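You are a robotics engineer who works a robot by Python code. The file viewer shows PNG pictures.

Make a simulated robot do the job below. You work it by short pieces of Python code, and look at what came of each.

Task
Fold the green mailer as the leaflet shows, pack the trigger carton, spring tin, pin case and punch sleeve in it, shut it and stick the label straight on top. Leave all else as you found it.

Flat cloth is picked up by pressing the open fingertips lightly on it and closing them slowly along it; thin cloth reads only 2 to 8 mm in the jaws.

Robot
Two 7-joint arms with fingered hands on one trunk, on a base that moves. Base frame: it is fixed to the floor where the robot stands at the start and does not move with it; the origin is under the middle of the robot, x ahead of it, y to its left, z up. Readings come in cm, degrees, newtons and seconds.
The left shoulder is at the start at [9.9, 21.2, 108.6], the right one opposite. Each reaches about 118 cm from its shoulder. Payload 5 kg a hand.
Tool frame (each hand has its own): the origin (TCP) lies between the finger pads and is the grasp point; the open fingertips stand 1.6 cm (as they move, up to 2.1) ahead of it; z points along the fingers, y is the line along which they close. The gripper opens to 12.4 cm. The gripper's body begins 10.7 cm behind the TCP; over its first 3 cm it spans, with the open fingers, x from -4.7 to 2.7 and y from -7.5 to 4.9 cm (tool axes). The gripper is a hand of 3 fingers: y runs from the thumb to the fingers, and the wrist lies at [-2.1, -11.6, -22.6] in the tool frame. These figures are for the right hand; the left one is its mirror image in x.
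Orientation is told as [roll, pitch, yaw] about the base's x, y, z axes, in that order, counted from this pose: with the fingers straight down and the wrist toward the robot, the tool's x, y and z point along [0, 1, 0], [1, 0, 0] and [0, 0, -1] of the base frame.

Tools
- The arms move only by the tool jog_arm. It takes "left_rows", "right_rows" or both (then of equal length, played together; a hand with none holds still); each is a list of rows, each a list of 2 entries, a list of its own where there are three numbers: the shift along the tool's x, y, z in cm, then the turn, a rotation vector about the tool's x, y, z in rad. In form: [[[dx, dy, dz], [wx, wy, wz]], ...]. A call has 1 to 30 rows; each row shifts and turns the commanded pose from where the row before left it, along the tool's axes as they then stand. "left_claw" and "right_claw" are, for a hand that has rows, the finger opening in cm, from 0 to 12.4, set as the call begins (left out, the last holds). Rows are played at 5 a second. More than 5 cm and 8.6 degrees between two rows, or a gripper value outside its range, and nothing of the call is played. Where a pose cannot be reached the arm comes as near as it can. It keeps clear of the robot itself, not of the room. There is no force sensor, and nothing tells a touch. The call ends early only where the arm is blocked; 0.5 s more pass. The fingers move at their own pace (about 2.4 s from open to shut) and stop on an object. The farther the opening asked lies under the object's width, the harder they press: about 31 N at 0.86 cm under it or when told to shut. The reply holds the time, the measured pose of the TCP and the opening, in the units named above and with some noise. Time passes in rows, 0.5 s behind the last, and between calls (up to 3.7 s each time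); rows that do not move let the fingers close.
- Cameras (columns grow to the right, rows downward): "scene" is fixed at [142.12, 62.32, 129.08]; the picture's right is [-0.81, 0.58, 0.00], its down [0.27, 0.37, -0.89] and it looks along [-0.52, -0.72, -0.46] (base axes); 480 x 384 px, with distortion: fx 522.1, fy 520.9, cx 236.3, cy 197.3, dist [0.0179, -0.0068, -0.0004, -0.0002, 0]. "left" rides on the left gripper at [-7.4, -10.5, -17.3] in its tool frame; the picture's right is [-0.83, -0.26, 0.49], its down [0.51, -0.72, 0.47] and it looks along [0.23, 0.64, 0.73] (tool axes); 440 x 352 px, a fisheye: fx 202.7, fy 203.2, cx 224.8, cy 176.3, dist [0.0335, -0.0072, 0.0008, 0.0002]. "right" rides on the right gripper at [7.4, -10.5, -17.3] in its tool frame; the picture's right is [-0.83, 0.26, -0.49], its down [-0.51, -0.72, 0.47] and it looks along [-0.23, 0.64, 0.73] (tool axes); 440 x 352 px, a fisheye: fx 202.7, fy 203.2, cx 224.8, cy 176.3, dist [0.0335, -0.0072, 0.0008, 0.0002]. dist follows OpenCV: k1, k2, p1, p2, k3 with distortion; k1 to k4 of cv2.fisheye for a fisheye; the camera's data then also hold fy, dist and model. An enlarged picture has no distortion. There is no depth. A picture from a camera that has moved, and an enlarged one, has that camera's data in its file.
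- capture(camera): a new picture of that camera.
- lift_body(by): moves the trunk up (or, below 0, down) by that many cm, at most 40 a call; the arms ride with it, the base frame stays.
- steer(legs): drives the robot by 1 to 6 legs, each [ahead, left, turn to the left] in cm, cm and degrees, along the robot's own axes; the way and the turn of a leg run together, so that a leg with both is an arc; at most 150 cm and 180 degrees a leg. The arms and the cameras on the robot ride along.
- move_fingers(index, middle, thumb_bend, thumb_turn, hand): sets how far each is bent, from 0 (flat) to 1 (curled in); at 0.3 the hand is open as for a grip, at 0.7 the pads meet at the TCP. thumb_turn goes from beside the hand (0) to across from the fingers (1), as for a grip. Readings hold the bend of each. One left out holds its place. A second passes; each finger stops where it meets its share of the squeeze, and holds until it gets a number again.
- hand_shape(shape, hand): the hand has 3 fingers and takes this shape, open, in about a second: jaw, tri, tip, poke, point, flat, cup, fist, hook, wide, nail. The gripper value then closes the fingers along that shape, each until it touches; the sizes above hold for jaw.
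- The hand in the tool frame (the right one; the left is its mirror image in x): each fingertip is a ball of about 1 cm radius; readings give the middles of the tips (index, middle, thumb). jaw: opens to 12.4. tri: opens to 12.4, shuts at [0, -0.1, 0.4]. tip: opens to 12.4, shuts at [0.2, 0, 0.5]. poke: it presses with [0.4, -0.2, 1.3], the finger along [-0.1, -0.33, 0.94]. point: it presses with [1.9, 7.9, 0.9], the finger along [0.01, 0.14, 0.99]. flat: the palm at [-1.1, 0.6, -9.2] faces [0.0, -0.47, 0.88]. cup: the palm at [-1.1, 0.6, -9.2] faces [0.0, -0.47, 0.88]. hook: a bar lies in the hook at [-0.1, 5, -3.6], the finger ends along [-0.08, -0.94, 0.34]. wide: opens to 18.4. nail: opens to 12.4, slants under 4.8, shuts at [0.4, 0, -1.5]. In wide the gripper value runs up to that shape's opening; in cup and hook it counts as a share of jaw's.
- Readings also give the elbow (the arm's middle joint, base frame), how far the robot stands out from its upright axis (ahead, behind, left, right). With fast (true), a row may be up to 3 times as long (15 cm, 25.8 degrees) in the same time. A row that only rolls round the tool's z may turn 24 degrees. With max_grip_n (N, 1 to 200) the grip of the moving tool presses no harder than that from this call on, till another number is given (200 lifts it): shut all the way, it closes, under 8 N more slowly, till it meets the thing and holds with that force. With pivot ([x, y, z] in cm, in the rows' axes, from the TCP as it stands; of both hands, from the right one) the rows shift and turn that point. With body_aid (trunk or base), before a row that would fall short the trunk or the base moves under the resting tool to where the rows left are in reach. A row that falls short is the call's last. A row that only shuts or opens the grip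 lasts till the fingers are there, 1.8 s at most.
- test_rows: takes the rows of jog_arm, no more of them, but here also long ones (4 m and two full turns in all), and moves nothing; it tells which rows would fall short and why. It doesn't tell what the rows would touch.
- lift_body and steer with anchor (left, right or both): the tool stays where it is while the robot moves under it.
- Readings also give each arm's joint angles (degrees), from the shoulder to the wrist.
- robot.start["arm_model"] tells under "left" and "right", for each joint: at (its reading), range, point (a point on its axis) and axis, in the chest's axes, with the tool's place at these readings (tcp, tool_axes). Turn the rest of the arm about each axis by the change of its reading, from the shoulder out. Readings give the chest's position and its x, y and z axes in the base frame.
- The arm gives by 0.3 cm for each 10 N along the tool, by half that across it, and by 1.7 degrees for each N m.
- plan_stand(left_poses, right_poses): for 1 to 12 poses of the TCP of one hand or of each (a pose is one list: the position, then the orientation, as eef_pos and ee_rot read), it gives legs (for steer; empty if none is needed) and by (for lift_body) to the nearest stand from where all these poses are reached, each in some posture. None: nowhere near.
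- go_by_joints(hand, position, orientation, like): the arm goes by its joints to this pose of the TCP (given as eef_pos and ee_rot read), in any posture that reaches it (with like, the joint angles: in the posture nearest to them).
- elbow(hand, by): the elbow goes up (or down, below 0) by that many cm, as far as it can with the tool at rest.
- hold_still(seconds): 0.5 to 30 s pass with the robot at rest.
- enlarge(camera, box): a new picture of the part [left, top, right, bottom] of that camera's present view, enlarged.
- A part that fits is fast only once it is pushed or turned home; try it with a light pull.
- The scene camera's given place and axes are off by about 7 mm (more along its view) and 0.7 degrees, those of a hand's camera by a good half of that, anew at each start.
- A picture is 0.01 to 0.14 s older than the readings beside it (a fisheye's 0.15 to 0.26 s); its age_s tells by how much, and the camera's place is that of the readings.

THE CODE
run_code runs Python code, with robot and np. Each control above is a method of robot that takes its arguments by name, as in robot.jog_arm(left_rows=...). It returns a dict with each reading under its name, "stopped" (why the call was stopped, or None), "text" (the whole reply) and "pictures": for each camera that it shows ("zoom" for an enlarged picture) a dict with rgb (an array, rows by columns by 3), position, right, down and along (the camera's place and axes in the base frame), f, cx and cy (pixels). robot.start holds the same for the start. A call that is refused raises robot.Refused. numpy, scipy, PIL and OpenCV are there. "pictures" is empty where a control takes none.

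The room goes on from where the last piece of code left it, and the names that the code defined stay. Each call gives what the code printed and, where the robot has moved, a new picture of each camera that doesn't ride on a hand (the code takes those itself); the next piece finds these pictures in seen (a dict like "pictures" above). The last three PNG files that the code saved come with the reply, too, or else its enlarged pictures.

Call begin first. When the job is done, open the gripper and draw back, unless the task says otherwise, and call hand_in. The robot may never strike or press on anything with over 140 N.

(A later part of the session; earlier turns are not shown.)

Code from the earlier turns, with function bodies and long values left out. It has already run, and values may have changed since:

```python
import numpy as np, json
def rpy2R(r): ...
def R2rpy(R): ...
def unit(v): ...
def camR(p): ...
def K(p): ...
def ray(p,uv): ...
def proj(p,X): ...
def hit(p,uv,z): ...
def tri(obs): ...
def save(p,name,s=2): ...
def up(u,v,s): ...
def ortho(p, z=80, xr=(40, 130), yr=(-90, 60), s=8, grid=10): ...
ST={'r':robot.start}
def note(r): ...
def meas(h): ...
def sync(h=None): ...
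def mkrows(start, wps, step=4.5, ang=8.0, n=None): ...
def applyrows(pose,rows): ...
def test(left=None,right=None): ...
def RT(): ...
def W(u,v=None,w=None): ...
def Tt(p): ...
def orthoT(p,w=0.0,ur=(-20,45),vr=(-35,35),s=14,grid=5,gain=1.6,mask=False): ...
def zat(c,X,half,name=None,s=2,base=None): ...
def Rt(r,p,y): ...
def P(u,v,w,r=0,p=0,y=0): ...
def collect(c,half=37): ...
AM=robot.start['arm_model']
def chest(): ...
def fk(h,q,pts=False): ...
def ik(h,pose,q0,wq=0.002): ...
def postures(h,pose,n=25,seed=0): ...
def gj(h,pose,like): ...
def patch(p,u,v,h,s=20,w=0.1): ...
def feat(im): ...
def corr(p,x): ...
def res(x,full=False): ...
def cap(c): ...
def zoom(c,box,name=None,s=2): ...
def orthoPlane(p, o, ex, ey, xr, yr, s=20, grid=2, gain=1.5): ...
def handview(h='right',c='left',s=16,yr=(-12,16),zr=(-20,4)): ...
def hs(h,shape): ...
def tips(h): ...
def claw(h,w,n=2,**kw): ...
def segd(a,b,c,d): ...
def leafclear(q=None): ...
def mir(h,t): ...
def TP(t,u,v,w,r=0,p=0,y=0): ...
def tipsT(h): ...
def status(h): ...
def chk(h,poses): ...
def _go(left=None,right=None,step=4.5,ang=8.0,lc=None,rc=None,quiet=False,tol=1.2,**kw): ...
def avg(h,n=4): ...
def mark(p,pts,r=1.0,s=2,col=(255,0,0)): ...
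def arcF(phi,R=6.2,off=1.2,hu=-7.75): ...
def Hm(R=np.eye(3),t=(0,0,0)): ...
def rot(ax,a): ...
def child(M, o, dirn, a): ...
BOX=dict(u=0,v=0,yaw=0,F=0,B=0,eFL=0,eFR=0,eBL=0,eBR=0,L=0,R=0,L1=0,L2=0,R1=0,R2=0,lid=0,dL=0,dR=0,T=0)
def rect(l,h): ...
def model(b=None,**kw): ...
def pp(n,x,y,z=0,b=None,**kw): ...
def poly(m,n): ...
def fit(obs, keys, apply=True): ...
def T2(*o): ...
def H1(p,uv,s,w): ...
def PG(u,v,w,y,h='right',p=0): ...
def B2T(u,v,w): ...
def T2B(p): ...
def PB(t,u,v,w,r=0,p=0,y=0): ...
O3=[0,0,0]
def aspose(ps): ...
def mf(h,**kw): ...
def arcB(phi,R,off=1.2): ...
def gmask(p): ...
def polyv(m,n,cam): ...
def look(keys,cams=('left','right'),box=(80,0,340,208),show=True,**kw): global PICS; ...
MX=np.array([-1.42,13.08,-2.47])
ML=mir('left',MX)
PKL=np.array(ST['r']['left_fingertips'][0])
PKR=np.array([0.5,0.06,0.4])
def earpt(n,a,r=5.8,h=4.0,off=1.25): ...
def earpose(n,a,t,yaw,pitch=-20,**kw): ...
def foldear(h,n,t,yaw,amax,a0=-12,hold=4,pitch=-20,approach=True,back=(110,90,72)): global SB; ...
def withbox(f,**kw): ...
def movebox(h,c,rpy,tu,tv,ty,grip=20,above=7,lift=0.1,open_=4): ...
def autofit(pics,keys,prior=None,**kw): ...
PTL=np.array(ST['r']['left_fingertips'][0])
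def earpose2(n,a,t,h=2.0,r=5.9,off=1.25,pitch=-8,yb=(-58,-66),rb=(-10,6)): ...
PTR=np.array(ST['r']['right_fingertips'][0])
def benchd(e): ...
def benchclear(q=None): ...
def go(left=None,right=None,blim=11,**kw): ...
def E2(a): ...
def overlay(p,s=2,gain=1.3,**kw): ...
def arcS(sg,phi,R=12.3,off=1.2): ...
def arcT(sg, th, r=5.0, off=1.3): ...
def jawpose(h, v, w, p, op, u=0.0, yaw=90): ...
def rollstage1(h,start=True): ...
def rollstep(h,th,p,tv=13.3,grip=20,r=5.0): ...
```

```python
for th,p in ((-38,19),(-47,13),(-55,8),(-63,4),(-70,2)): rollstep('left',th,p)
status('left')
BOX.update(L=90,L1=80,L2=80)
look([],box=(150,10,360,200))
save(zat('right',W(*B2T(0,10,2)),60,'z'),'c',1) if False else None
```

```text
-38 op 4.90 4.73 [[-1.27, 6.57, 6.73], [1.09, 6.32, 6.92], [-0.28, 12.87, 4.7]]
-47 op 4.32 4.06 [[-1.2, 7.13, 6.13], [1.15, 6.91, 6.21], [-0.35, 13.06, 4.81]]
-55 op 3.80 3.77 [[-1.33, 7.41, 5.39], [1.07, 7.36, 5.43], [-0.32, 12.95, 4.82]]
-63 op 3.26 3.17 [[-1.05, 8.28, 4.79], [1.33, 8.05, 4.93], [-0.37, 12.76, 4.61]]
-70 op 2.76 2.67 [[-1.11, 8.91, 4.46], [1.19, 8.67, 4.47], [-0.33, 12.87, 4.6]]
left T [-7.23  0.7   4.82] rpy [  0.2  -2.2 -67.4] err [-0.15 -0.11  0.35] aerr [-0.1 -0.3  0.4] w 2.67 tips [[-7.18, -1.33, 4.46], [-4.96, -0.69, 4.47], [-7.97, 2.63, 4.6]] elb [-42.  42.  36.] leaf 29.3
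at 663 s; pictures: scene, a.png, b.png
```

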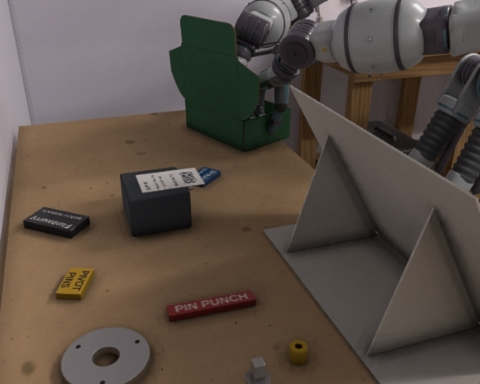

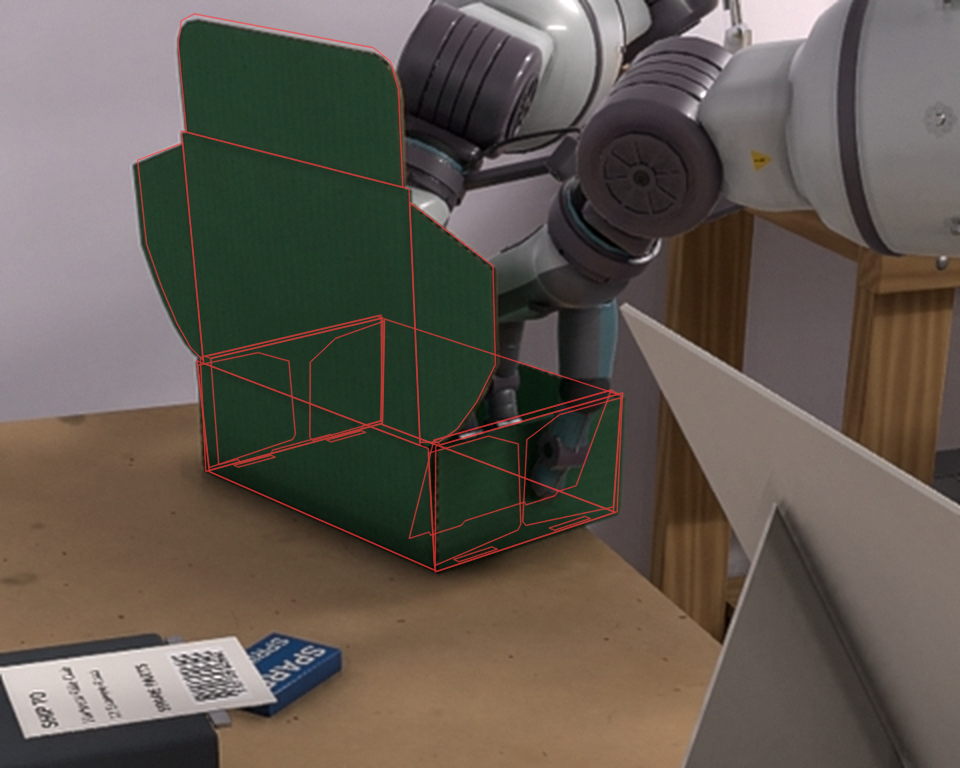

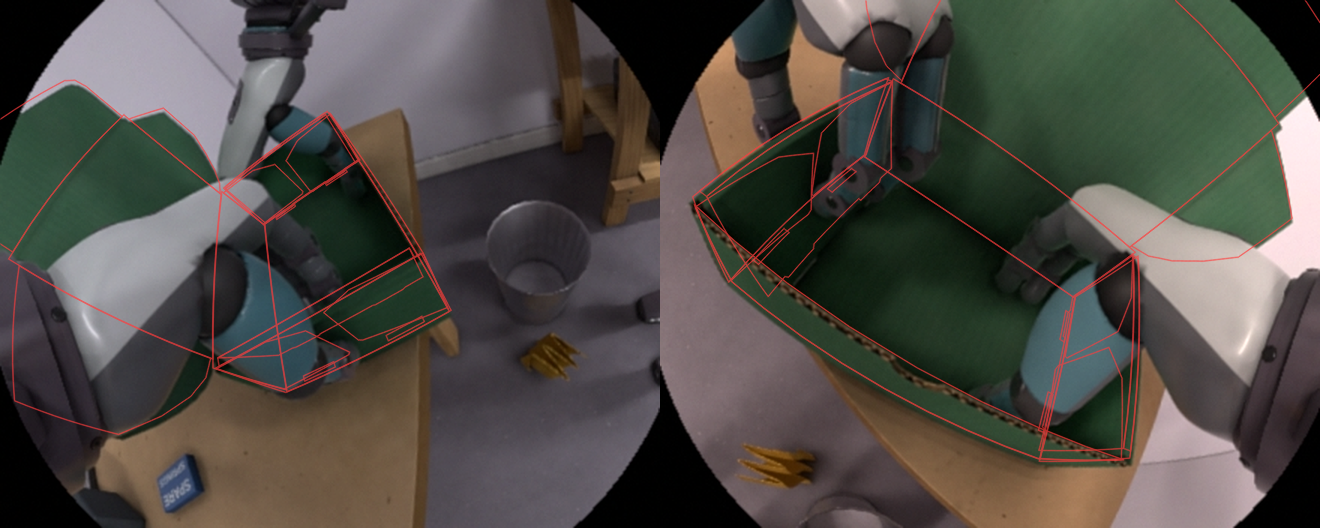

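```python
go(left=[PB(O3,0.2,10.9,3.2,0,0,-90),PB(O3,0.2,10.9,1.9,0,0,-90)],step=0.7,ang=4)
print([T2B(t).round(2).tolist() for t in tipsT('left')])
p=zoom('right',(10,40,190,200)); save(p,'a',1)
save(cap('left'),'b',2)
```

```text
left T [-6.74  0.53  2.02] rpy [  0.   -0.5 -67.5] err [-0.01 -0.47  0.12] aerr [-0.5 -0.2  0.3] w 2.89 tips [[-6.53, -2.04, 1.57], [-4.41, -1.07, 1.57], [-7.71, 2.83, 1.56]] elb [-41.  41.  35.] leaf 28.9
[[-0.77, 8.01, 1.57], [1.56, 8.1, 1.57], [-0.02, 12.96, 1.56]]
at 665 s; pictures: scene, a.png, b.png
```

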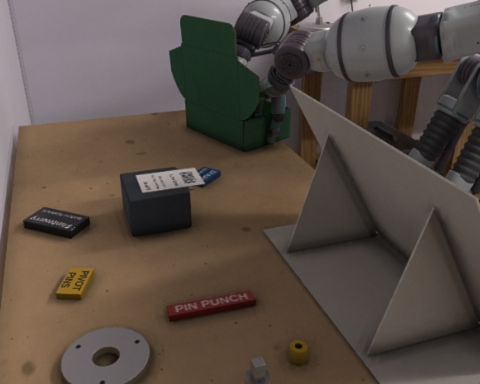

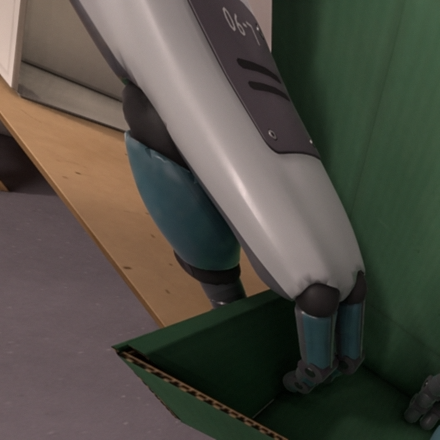

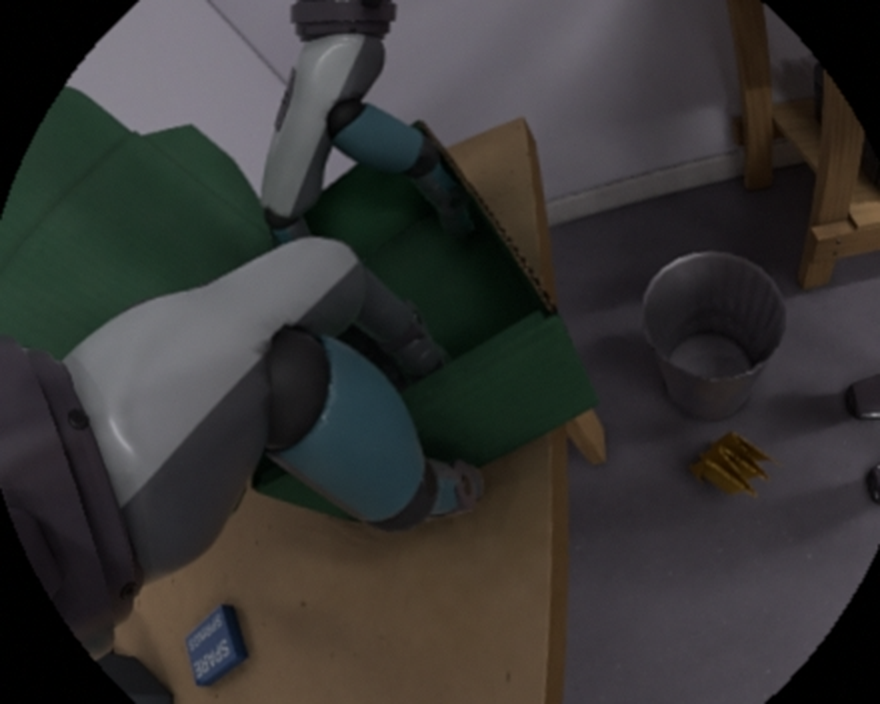

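```python
wp=[PB(O3,0.2,v,w,0,0,-90) for v,w in ((11.3,2.1),(11.6,2.3),(11.75,2.5),(11.8,2.6),(11.8,2.6),(11.8,2.6))]
go(left=wp,lc=0.0,step=1.0,ang=4,max_grip_n=200)
note(robot.hold_still(seconds=1.0))
status('left')
print([T2B(t).round(2).tolist() for t in tipsT('left')])
p=zoom('right',(70,100,190,220)); save(p,'a',2)
save(cap('left'),'b',2)
```

```text
left T [-7.15  1.54  2.64] rpy [  0.   -0.5 -67.5] err [-0.08 -0.3   0.04] aerr [-0.5 -0.2  0.3] w 1.03 tips [[-7.44, 0.1, 2.23], [-5.28, 0.94, 2.34], [-7.61, 2.64, 2.44]] elb [-42.  42.  36.] leaf 28.6
left T [-7.17  1.53  2.62] rpy [ -0.1  -0.5 -67.5] err [-0.1  -0.31  0.02] aerr [-0.5 -0.1  0.3] w 1.02 tips [[-7.46, 0.1, 2.21], [-5.35, 1.02, 2.27], [-7.62, 2.64, 2.42]] elb [-42.  42.  36.] leaf 28.6
[[-0.82, 10.33, 2.21], [1.49, 10.4, 2.27], [-0.02, 12.75, 2.42]]
at 668 s; pictures: scene, a.png, b.png
```

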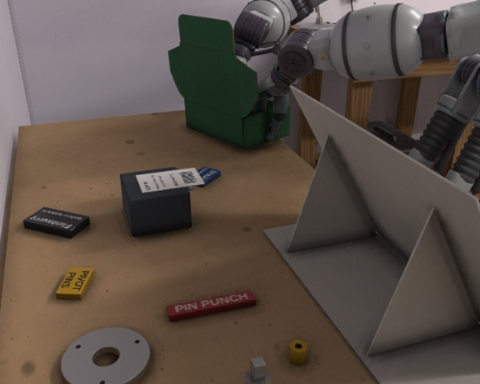

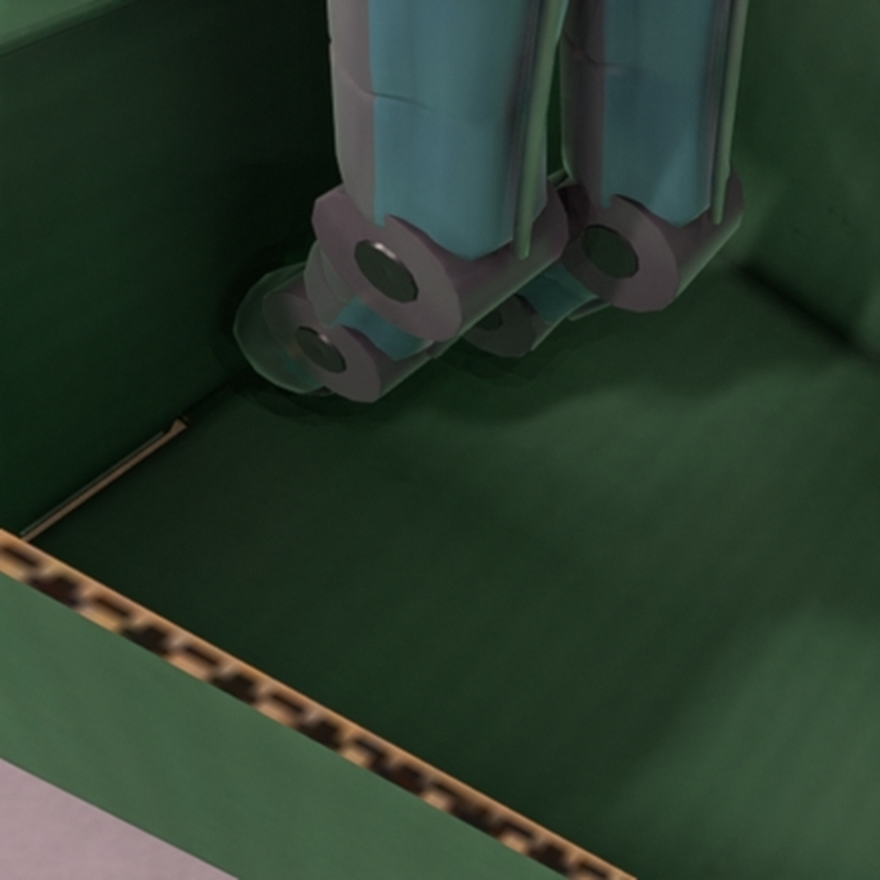

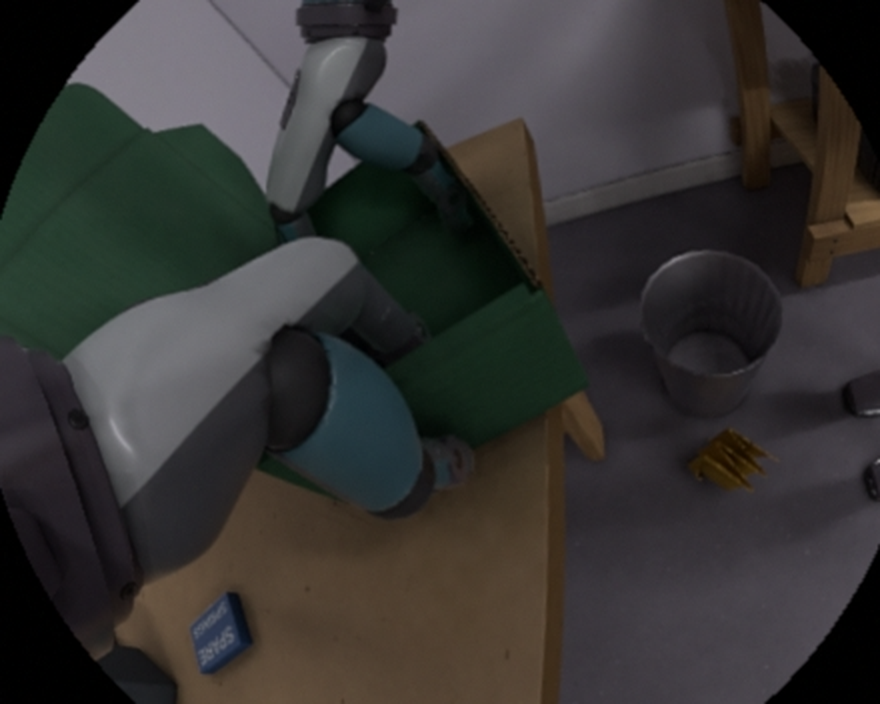

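```python
go(left=[PB(O3,0.2,11.8,2.1,0,0,-90)]*2,step=1.0,ang=4)
note(robot.hold_still(seconds=5.0))
status('left')
p=zoom('right',(70,100,190,220)); save(p,'a',1)
claw('left',4.0,6)
go(left=[PB(O3,0.2,11.8,6,0,0,-90),PB(O3,0.0,12.5,12,0,0,-90),PB(O3,-3,15,16,0,-10,-85)],step=2,ang=5)
p=zoom('right',(70,70,190,220)); save(p,'b',2)
save(zoom('scene',(150,10,360,200)),'c',1)
```

```text
left T [-7.27  1.52  2.24] rpy [ -0.2  -0.5 -67.6] err [-0.2  -0.32  0.14] aerr [-0.5 -0.   0.2] w 0.9 tips [[-7.47, 0.1, 1.82], [-5.55, 0.98, 2.0], [-7.72, 2.63, 2.04]] elb [-41.  42.  35.] leaf 28.4
left T [-7.27  1.47  2.27] rpy [ -0.3  -0.5 -67.7] err [-0.21 -0.37  0.17] aerr [-0.6  0.1  0.1] w 0.85 tips [[-7.48, 0.17, 1.87], [-5.1, 1.08, 2.11], [-7.56, 2.62, 2.12]] elb [-41.  42.  35.] leaf 28.4
left T [-11.19   3.48  16.26] rpy [ -0.2 -10.3 -62.6] err [ 0.05 -0.11  0.26] aerr [-0.4  0.   0.1] w 3.99 tips [[-10.6, 0.58, 16.28], [-8.35, 1.51, 16.33], [-12.55, 6.17, 15.44]] elb [-48.  49.  41.] leaf 32.4
at 679 s; pictures: scene, a.png, b.png, c.png
```

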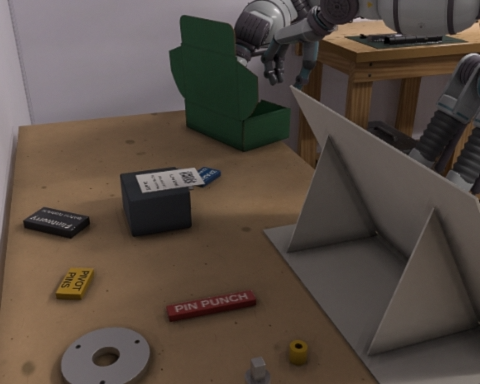

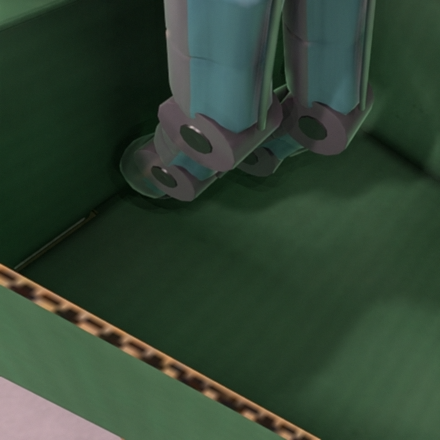

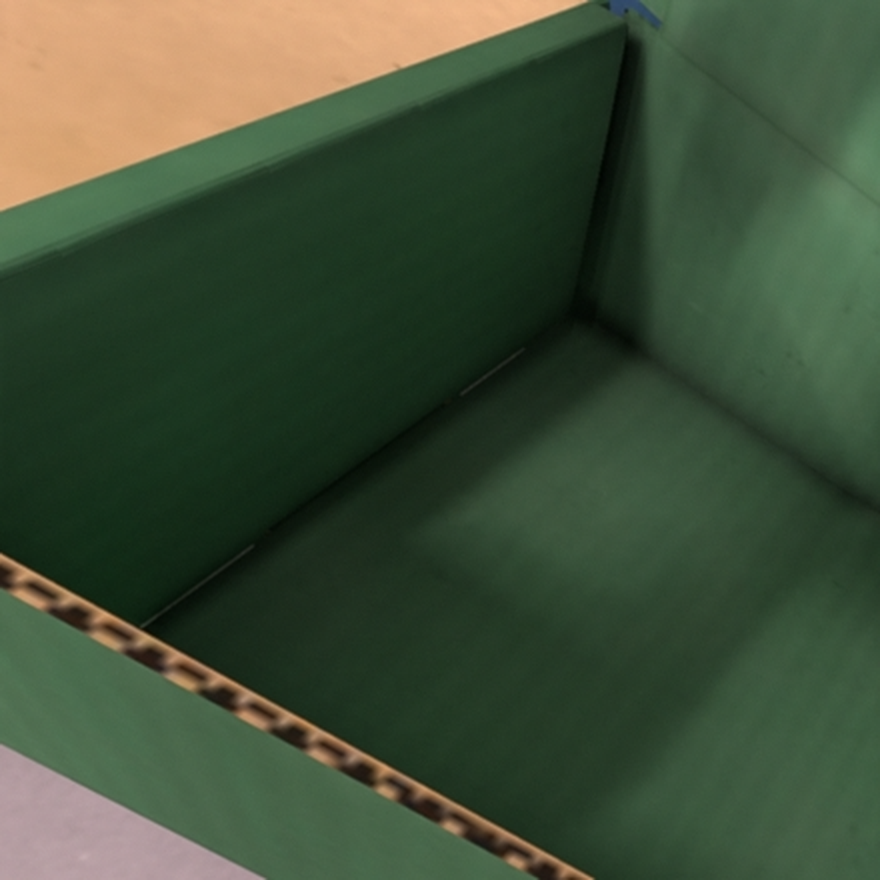

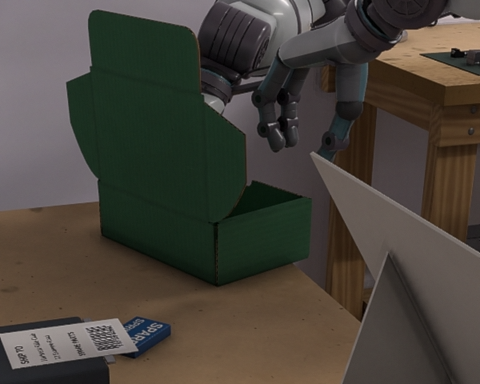

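```python
BOX.update(L=90,L1=90,L2=90)
print(PKL,PKR,PTL,PTR,MX,ML)
```

```text
[-0.53  0.09  0.48] [0.5  0.06 0.4 ] [-1.82  7.71  0.02] [ 1.8   7.84 -0.04] [-1.42 13.08 -2.47] [ 1.42 13.08 -2.47]
at 679 s; pictures: none, as the robot has not moved
```

```python
def RBz(head,dip=0,h='left',tw=0):
    # tool z at heading 'head' (box frame), dipped by dip; tool y level, pointing to the back side; tw: extra roll about z
    a=np.radians(head+BOX['yaw']); d=np.radians(dip)
    z=np.array([np.cos(a)*np.cos(d),np.sin(a)*np.cos(d),-np.sin(d)])
    sg=1 if h=='left' else -1
    y=sg*np.array([-np.sin(a),np.cos(a),0]); x=np.cross(y,z)
    R=np.stack([x,y,z],1)@rot([0,0,1],tw)
    return RT()@R
def AT(t,X,R): return (W(*X)-R@np.array(t,float),R)
def flappose(h,phi,th,head,r=5.6,yh=8.0,off=1.1,dip=20):
    n='dL' if h=='left' else 'dR'; s=1 if h=='left' else -1
    X=pp(n,r,-s*yh,-off,lid=th,**{n:phi})
    return AT(PTL if h=='left' else PTR,X,RBz(-s*head,dip,h))
print(T2B(pp('dL',5.6,-8,-1.1)), T2B(pp('dL',5.6,-8,-1.1,dL=90)), T2B(pp('dL',5.6,-8,-1.1,dL=130,lid=-15)))
seq=[(0,0,95),(20,12,92),(40,20,90),(60,15,88),(75,8,85),(90,0,80),(110,-9,75),(130,-17,70)]
ps=[flappose('left',*s) for s in seq]
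pre=[AT(PTL,B2T(2,24,20),RBz(-90,50)),AT(PTL,B2T(10.5,22,16.5),RBz(-95,20))]
chk('left',pre+ps)
print(ST['r']['left_joint angles'], AM['left']['range'])
```

```text
[ 9.84 16.66 16.04] [ 3.15 12.16 16.4 ] [ 6.2  8.3 17.3]
left e 0.0 [ 54.  78. -54. 133.  29. -43. 108.] margin 11.0 elb [-64.  55.  42.] 33.1
left e 0.0 [ 42.  68. -48. 109.  30.  -1. 110.] margin 35.0 elb [-63.  52.  33.] 24.1
left e 0.0 [ 43.  62. -47. 109.  28.  -7. 109.] margin 35.0 elb [-61.  50.  29.] 26.7
left e 0.0 [ 30.  58. -34. 115.  20. -14. 112.] margin 29.0 elb [-65.  49.  25.] 30.8
left e 0.0 [ 24.  54. -29. 119.  14. -19. 113.] margin 25.0 elb [-68.  47.  22.] 33.9
left e 0.0 [ 22.  50. -28. 121.  11. -23. 113.] margin 23.0 elb [-68.  45.  19.] 36.0
left e 0.0 [ 22.  46. -26. 122.   7. -28. 113.] margin 22.0 elb [-68.  42.  17.] 37.8
left e 0.0 [ 22.  40. -26. 123.   2. -35. 114.] margin 21.0 elb [-68.  38.  13.] 40.0
left e 0.0 [ 25.  33. -26. 122.  -4. -42. 114.] margin 22.0 elb [-66.  34.  10.] 42.1
left e 0.0 [ 27.  26. -26. 120. -10. -46. 115.] margin 24.0 elb [-64.  29.   8.] 43.7
[85.7, 60.1, -78.0, 110.0, 91.6, -40.2, -21.6] [[-66.0, 170.0], [-23.0, 147.0], [-147.0, 147.0], [2.0, 144.0], [-164.0, 164.0], [-115.0, 115.0], [-172.0, 172.0]]
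at 679 s; pictures: none, as the robot has not moved
```

```python
go(left=PB(O3,-6,20,19,0,-15,-85),step=3,quiet=True)
hs('left','point')
go(left=[AT(PTL,B2T(-1,25,20),RBz(-90,50)),AT(PTL,B2T(6,24,18),RBz(-93,25)),AT(PTL,B2T(10.8,22,16.3),RBz(-95,20))],step=3,ang=8,quiet=True)
go(left=AT(PTL,B2T(10.6,16.8,16.1),RBz(-95,20)),step=1.5)
print(tips('left'))
look(['lid','dL','T'],box=(150,10,360,200))
```

```text
left T [-7.07  8.71 14.61] rpy [-70.2   0.   17.3] err [-0.19 -0.02  0.21] aerr [-0.2 -0.1  0.1] w 11.91 tips [[0.47, 10.41, 16.42], [-10.06, 15.08, 15.59], [-4.23, 12.03, 17.85]] elb [-60.  51.  32.] leaf 26.5
left point 11.91 [0.28, 1.0, 1.0, 0.87] [[-1.91, 7.7, -0.03], [1.44, -0.96, -6.89], [-2.26, 3.7, -3.29]]
None
{'lid': 1.1, 'dL': -2.3, 'T': -7.3} inl 0.53
at 687 s; pictures: scene, a.png, b.png
```

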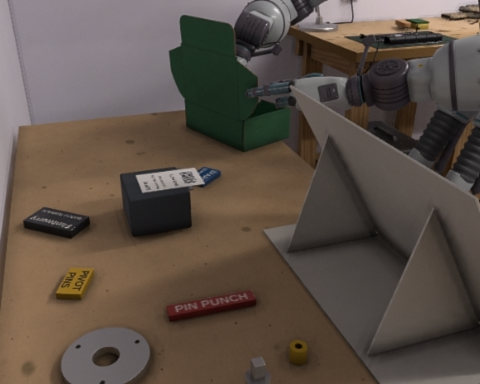

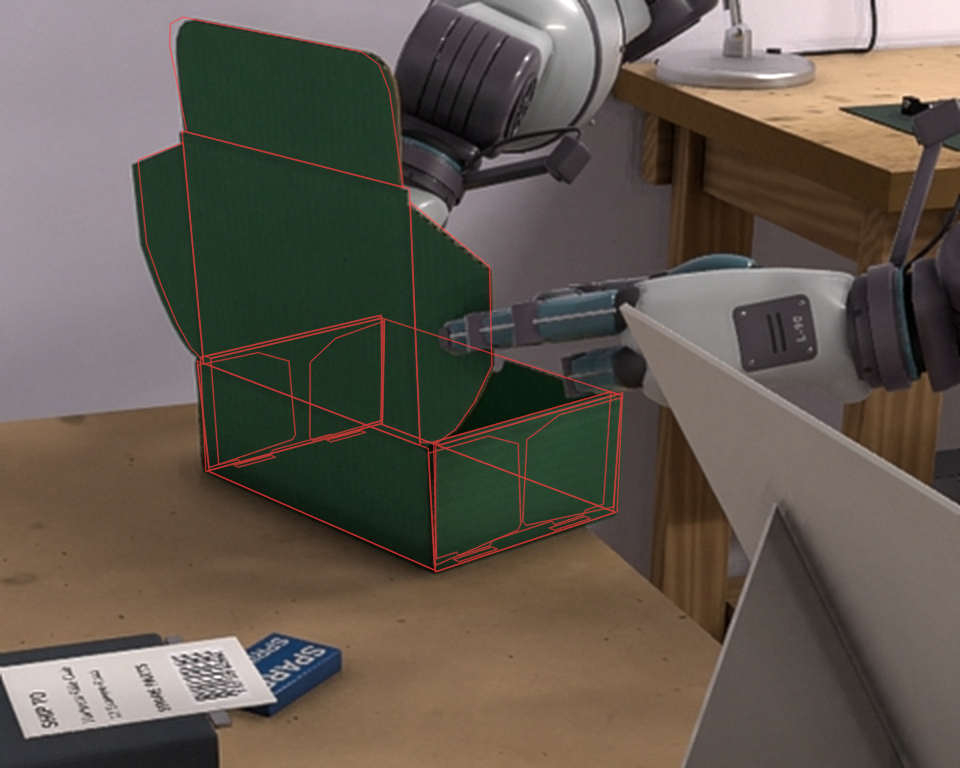

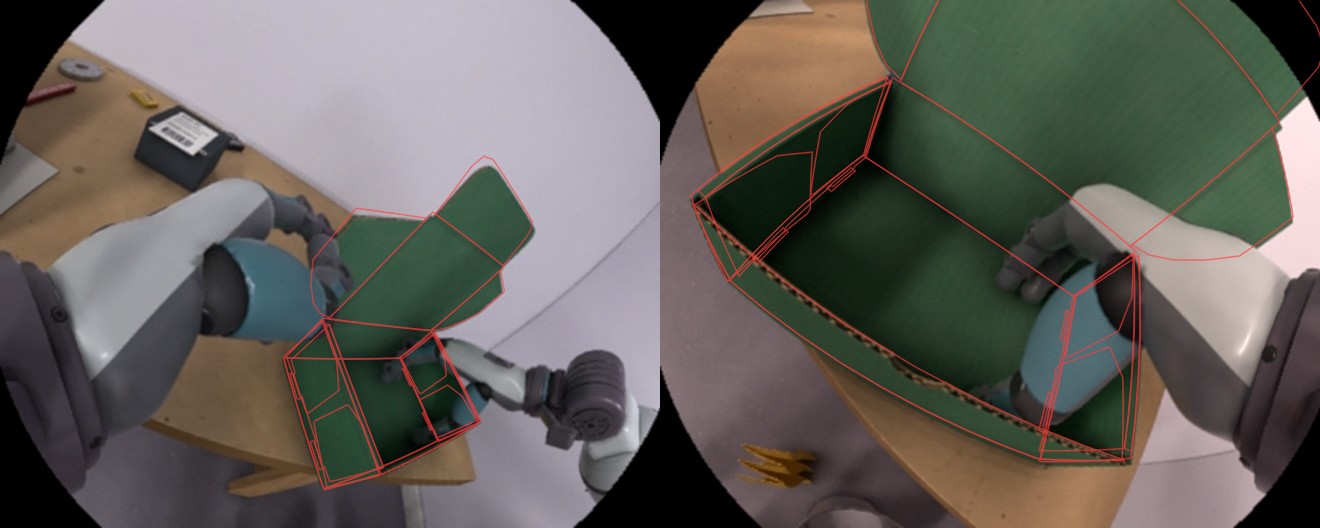

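```python
BOX.update(T=0,lid=1,dL=0)
go(left=[flappose('left',*s) for s in ((5,3,95),(20,12,92),(32,17,91),(45,19,90))],step=1.2)
BOX.update(lid=20,dL=45)
look(['lid','dL'],box=(150,10,360,200),prior={'lid':12,'dL':15})
```

```text
left T [-13.29   4.3   13.53] rpy [-70.4  -0.3  22.6] err [-0.09 -0.05  0.21] aerr [-0.3 -0.4  0.4] w 0.02 tips [[-5.76, 6.75, 15.39], [-16.86, 10.37, 14.48], [-10.79, 7.87, 16.78]] elb [-64.  50.  28.] leaf 34.7
{'lid': 18.3, 'dL': 50.6} inl 0.56
at 690 s; pictures: scene, a.png, b.png
```

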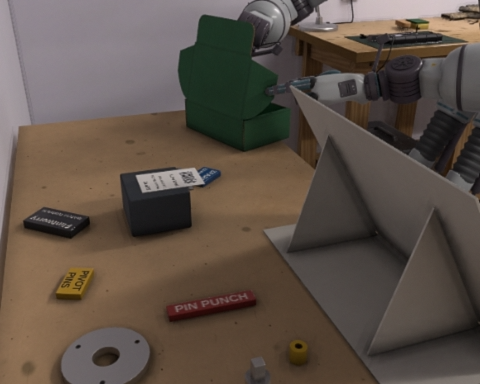

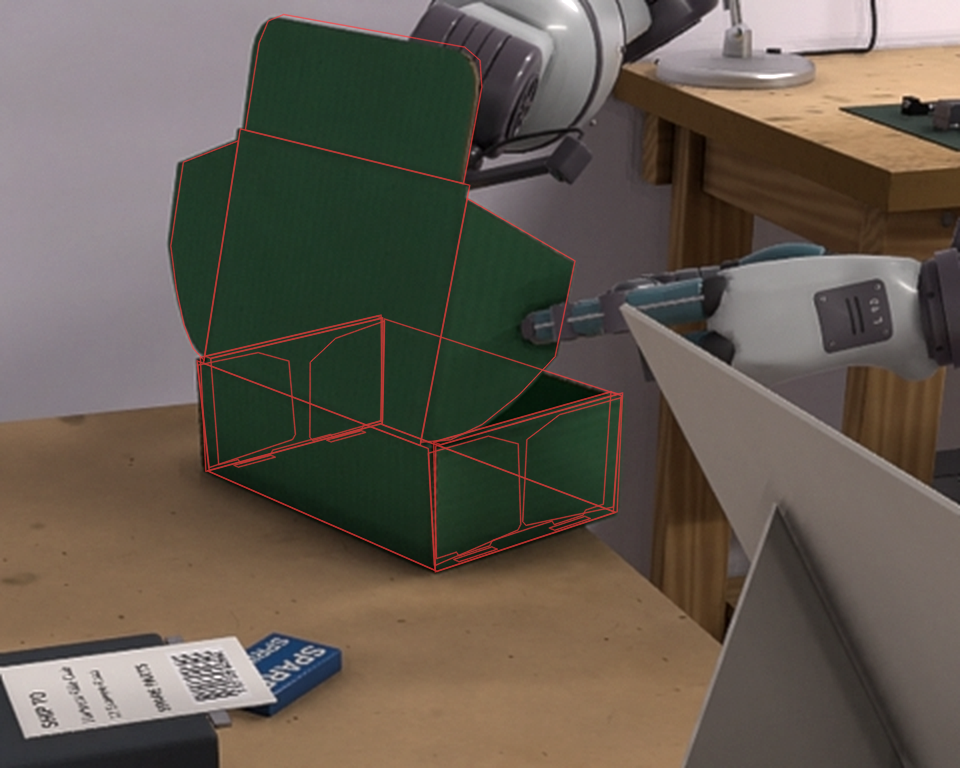

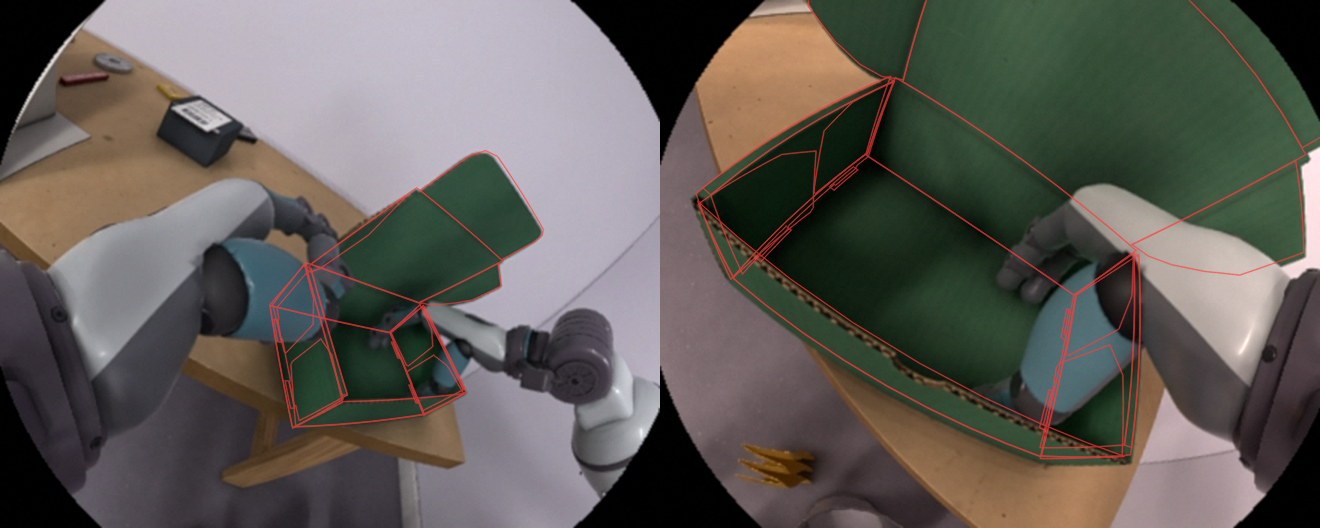

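```python
go(left=[flappose('left',*s,r=5.4) for s in ((60,16,88),(75,10,85),(90,2,80),(100,-3,77),(110,-8,74))],step=1.2)
BOX.update(lid=-8,dL=110)
look(['lid','dL'],box=(150,10,360,200),prior={'lid':12,'dL':15})
```

```text
left T [-8.86 -2.42 15.63] rpy [-70.6   0.2  38.7] err [-0.04 -0.24  0.26] aerr [-0.6 -0.2  0.5] w 11.9 tips [[-2.38, 1.93, 17.4], [-13.97, 2.43, 16.56], [-7.43, 1.74, 18.84]] elb [-59.  43.  20.] leaf 42.8
{'lid': -3.9, 'dL': 110.7} inl 0.50
at 692 s; pictures: scene, a.png, b.png
```

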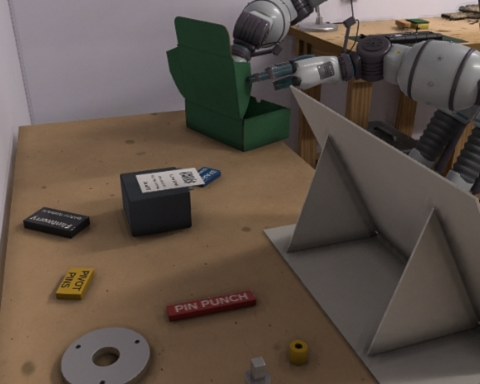

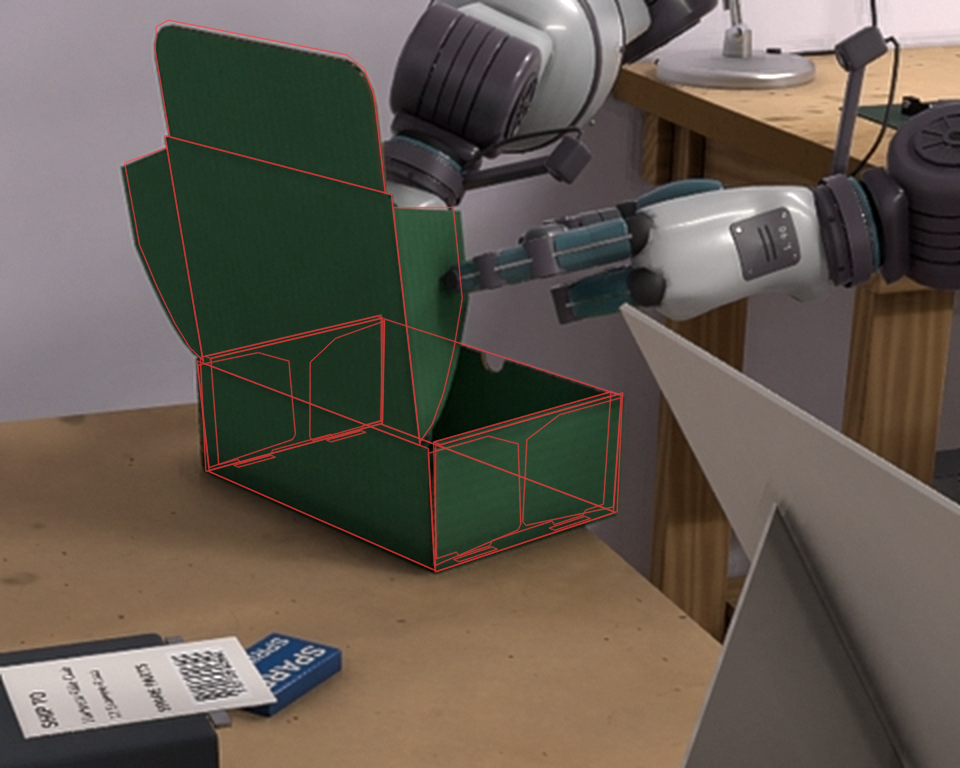

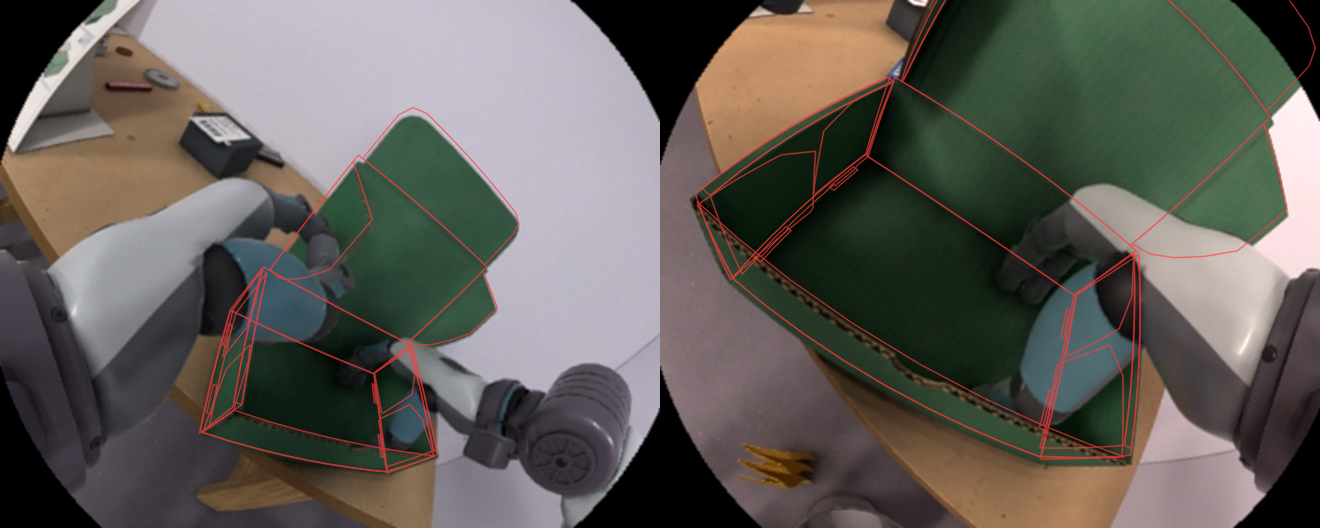

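```python
go(left=[flappose('left',*s,r=5.3) for s in ((119,-9,71),(127,-11,68))],step=1.0,quiet=True)
BOX.update(lid=-10,dL=127)
look(['lid','dL'],box=(150,10,360,200),prior={'lid':8,'dL':8},show=False)
note(robot.hold_still(seconds=1.5))
go(left=[flappose('left',*s,r=5.3) for s in ((110,-6,72),(90,0,78),(72,0,82))],step=1.5,quiet=True)
BOX.update(lid=0,dL=88)
look(['lid','dL'],box=(150,10,360,200),prior={'lid':8,'dL':10})
```

```text
{'lid': -7.4, 'dL': 128.6} inl 0.53
{'lid': -3.7, 'dL': 91.7} inl 0.53
at 697 s; pictures: scene, a.png, b.png
```

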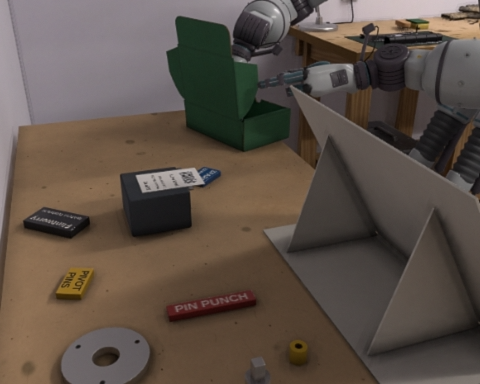

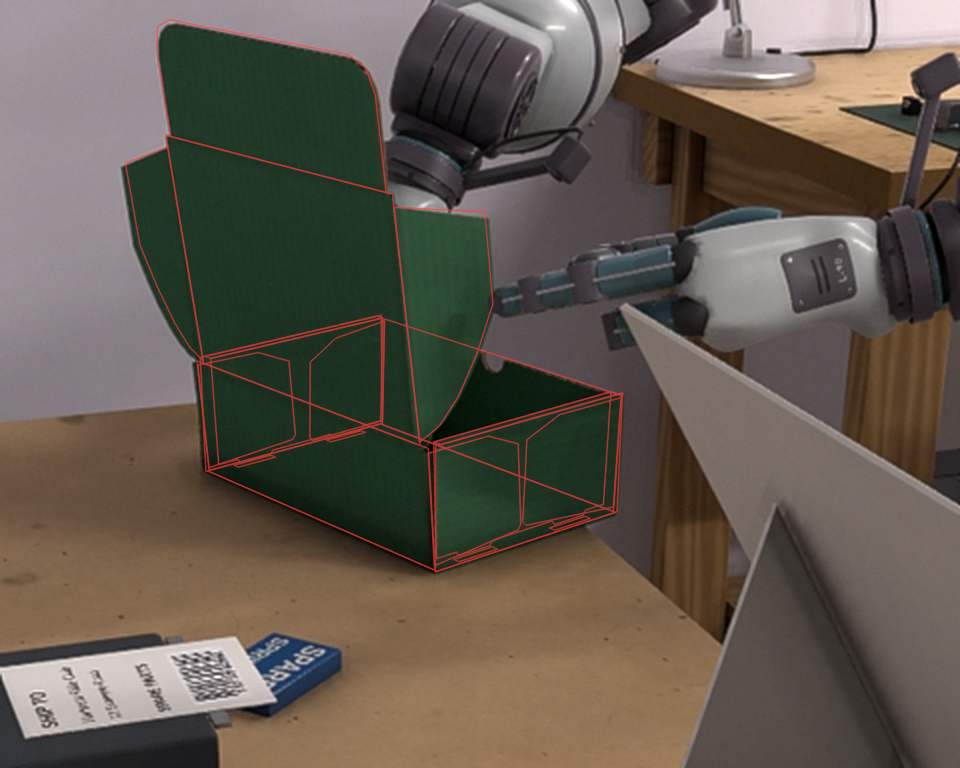

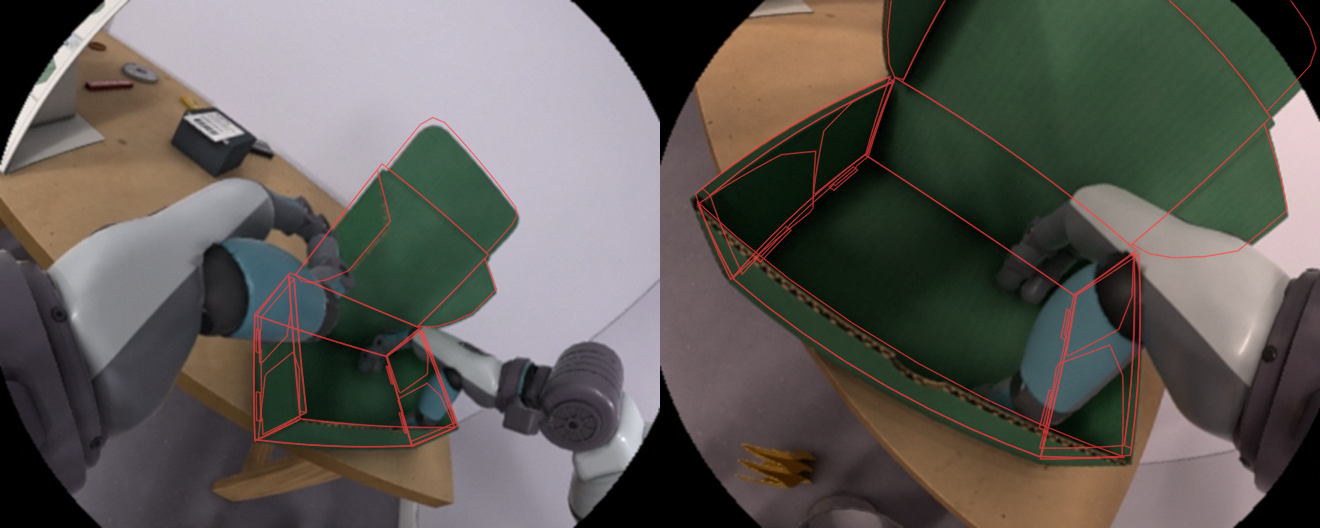

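```python
go(left=[AT(PTL,B2T(0,20,18),RBz(-85,25)),AT(PTL,B2T(-4,24,22),RBz(-85,40))],step=3,quiet=True)
go(right=[PB(O3,-0.85,-5.5,3,0,0,2),PB(O3,-0.85,-5.5,12,0,0,2)],step=2,tol=2,quiet=True)
claw('right',4.0,3)
look(['u','v','yaw','B','lid','F'],box=(150,10,360,200),show=False)
c=T2B(pp('F',5.2,4.0,-0.1)); print(c)
movebox('right',c,(0,0,0),0.5,-10,-12)
look(['u','v','yaw'],box=(150,10,360,200),sc0=8)
print(BOX)
```

```text
{'u': -2.88, 'v': -9.28, 'yaw': 21.5, 'B': 87.8, 'lid': -5.7, 'F': 92.2} inl 0.64
[-7.65 -4.    5.38]
right T [ -8.73 -15.99   5.33] rpy [ 0.   0.2 21.6] err [-0.19 -0.18 -0.05] aerr [-0.1  0.2  0.1] w 3.91 tips [[-6.36, -13.99, 4.84], [-5.38, -16.37, 4.78], [-11.67, -17.13, 4.9]] elb [-41. -60.  26.] 
right jaw 0.0 [0.71, 0.71, 0.69, 1.0] [[0.93, 0.51, 0.47], [-1.64, 0.44, 0.57], [-0.01, -1.21, 0.29]]
right T [ -8.02 -12.23   5.27] rpy [ -0.1   0.3 -11.6] err [-0.21  0.09 -0.11] aerr [-0.   0.3  0.4] w 0.0 tips [[-7.34, -11.42, 4.8], [-7.73, -13.94, 4.78], [-9.21, -12.0, 4.99]] elb [-39. -52.  22.] 
right T [ -8.05 -12.23  14.32] rpy [ -0.1   0.3 -11.6] err [-0.24  0.09 -0.06] aerr [-0.   0.3  0.4] w 4.06 tips [[-4.9, -12.06, 13.82], [-5.44, -14.33, 13.81], [-11.09, -11.67, 14.01]] elb [-36. -51.  25.] 
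{'u': -0.05, 'v': -9.85, 'yaw': -11.0} inl 0.49
{'u': -0.04700389866534434, 'v': -9.851033234472286, 'yaw': -11.003758946536779, 'F': 92.20614650540885, 'B': 87.77719945900368, 'eFL': 97, 'eFR': 96, 'eBL': 91, 'eBR': 92, 'L': 90, 'R': 90, 'L1': 90, 'L2': 90, 'R1': 90, 'R2': 90, 'lid': -5.662181678565725, 'dL': 91.70071931666865, 'dR': 7.334658134682019, 'T': 0}
at 715 s; pictures: scene, a.png, b.png
```

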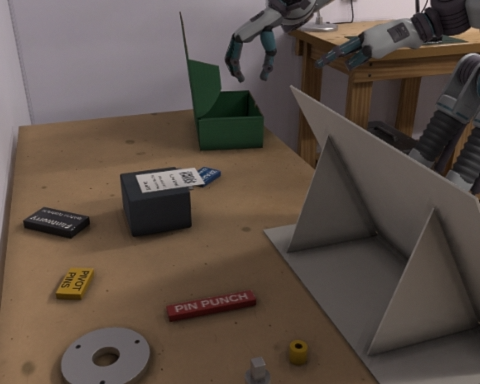

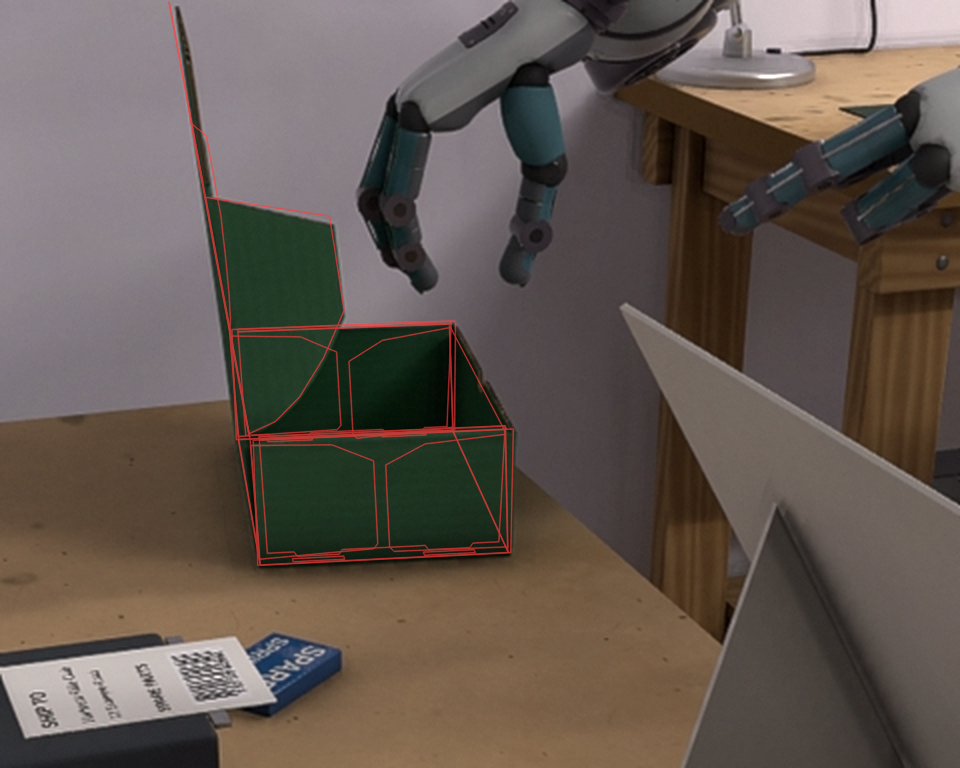

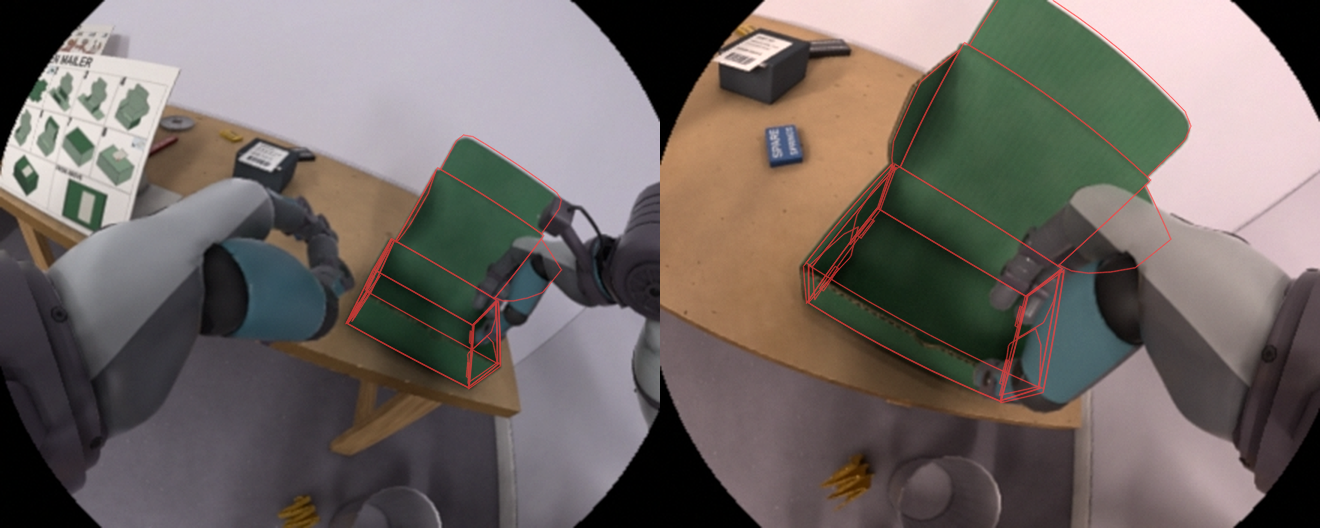

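```python
go(right=[PB(O3,-8,-12,18,0,0,10),PB(O3,-6,-21,19,0,-10,45)],step=3,quiet=True)
hs('left','jaw'); claw('left',8.0,1)
go(left=[PB(O3,-8,14,21,0,-10,-35),PB(O3,-3,5,16,0,0,-2)],step=3,ang=8,quiet=True)
hs('right','point')
BOX.update(v=-9.3)
look(['u','v','yaw','F','B','lid','dL','dR'],box=(150,10,360,200),sc0=6)
print(BOX)
```

```text
{'u': -0.03, 'v': -9.72, 'yaw': -11.1, 'F': 91.0, 'B': 85.8, 'lid': -1.4, 'dL': 114.2, 'dR': 4.1} inl 0.56
{'u': -0.028855859941035004, 'v': -9.71631782459564, 'yaw': -11.09268610408557, 'F': 91.03366783246463, 'B': 85.76778531295106, 'eFL': 97, 'eFR': 96, 'eBL': 91, 'eBR': 92, 'L': 90, 'R': 90, 'L1': 90, 'L2': 90, 'R1': 90, 'R2': 90, 'lid': -1.3933500226791233, 'dL': 114.24039843648572, 'dR': 4.067071590585536, 'T': 0}
at 727 s; pictures: scene, a.png, b.png
```

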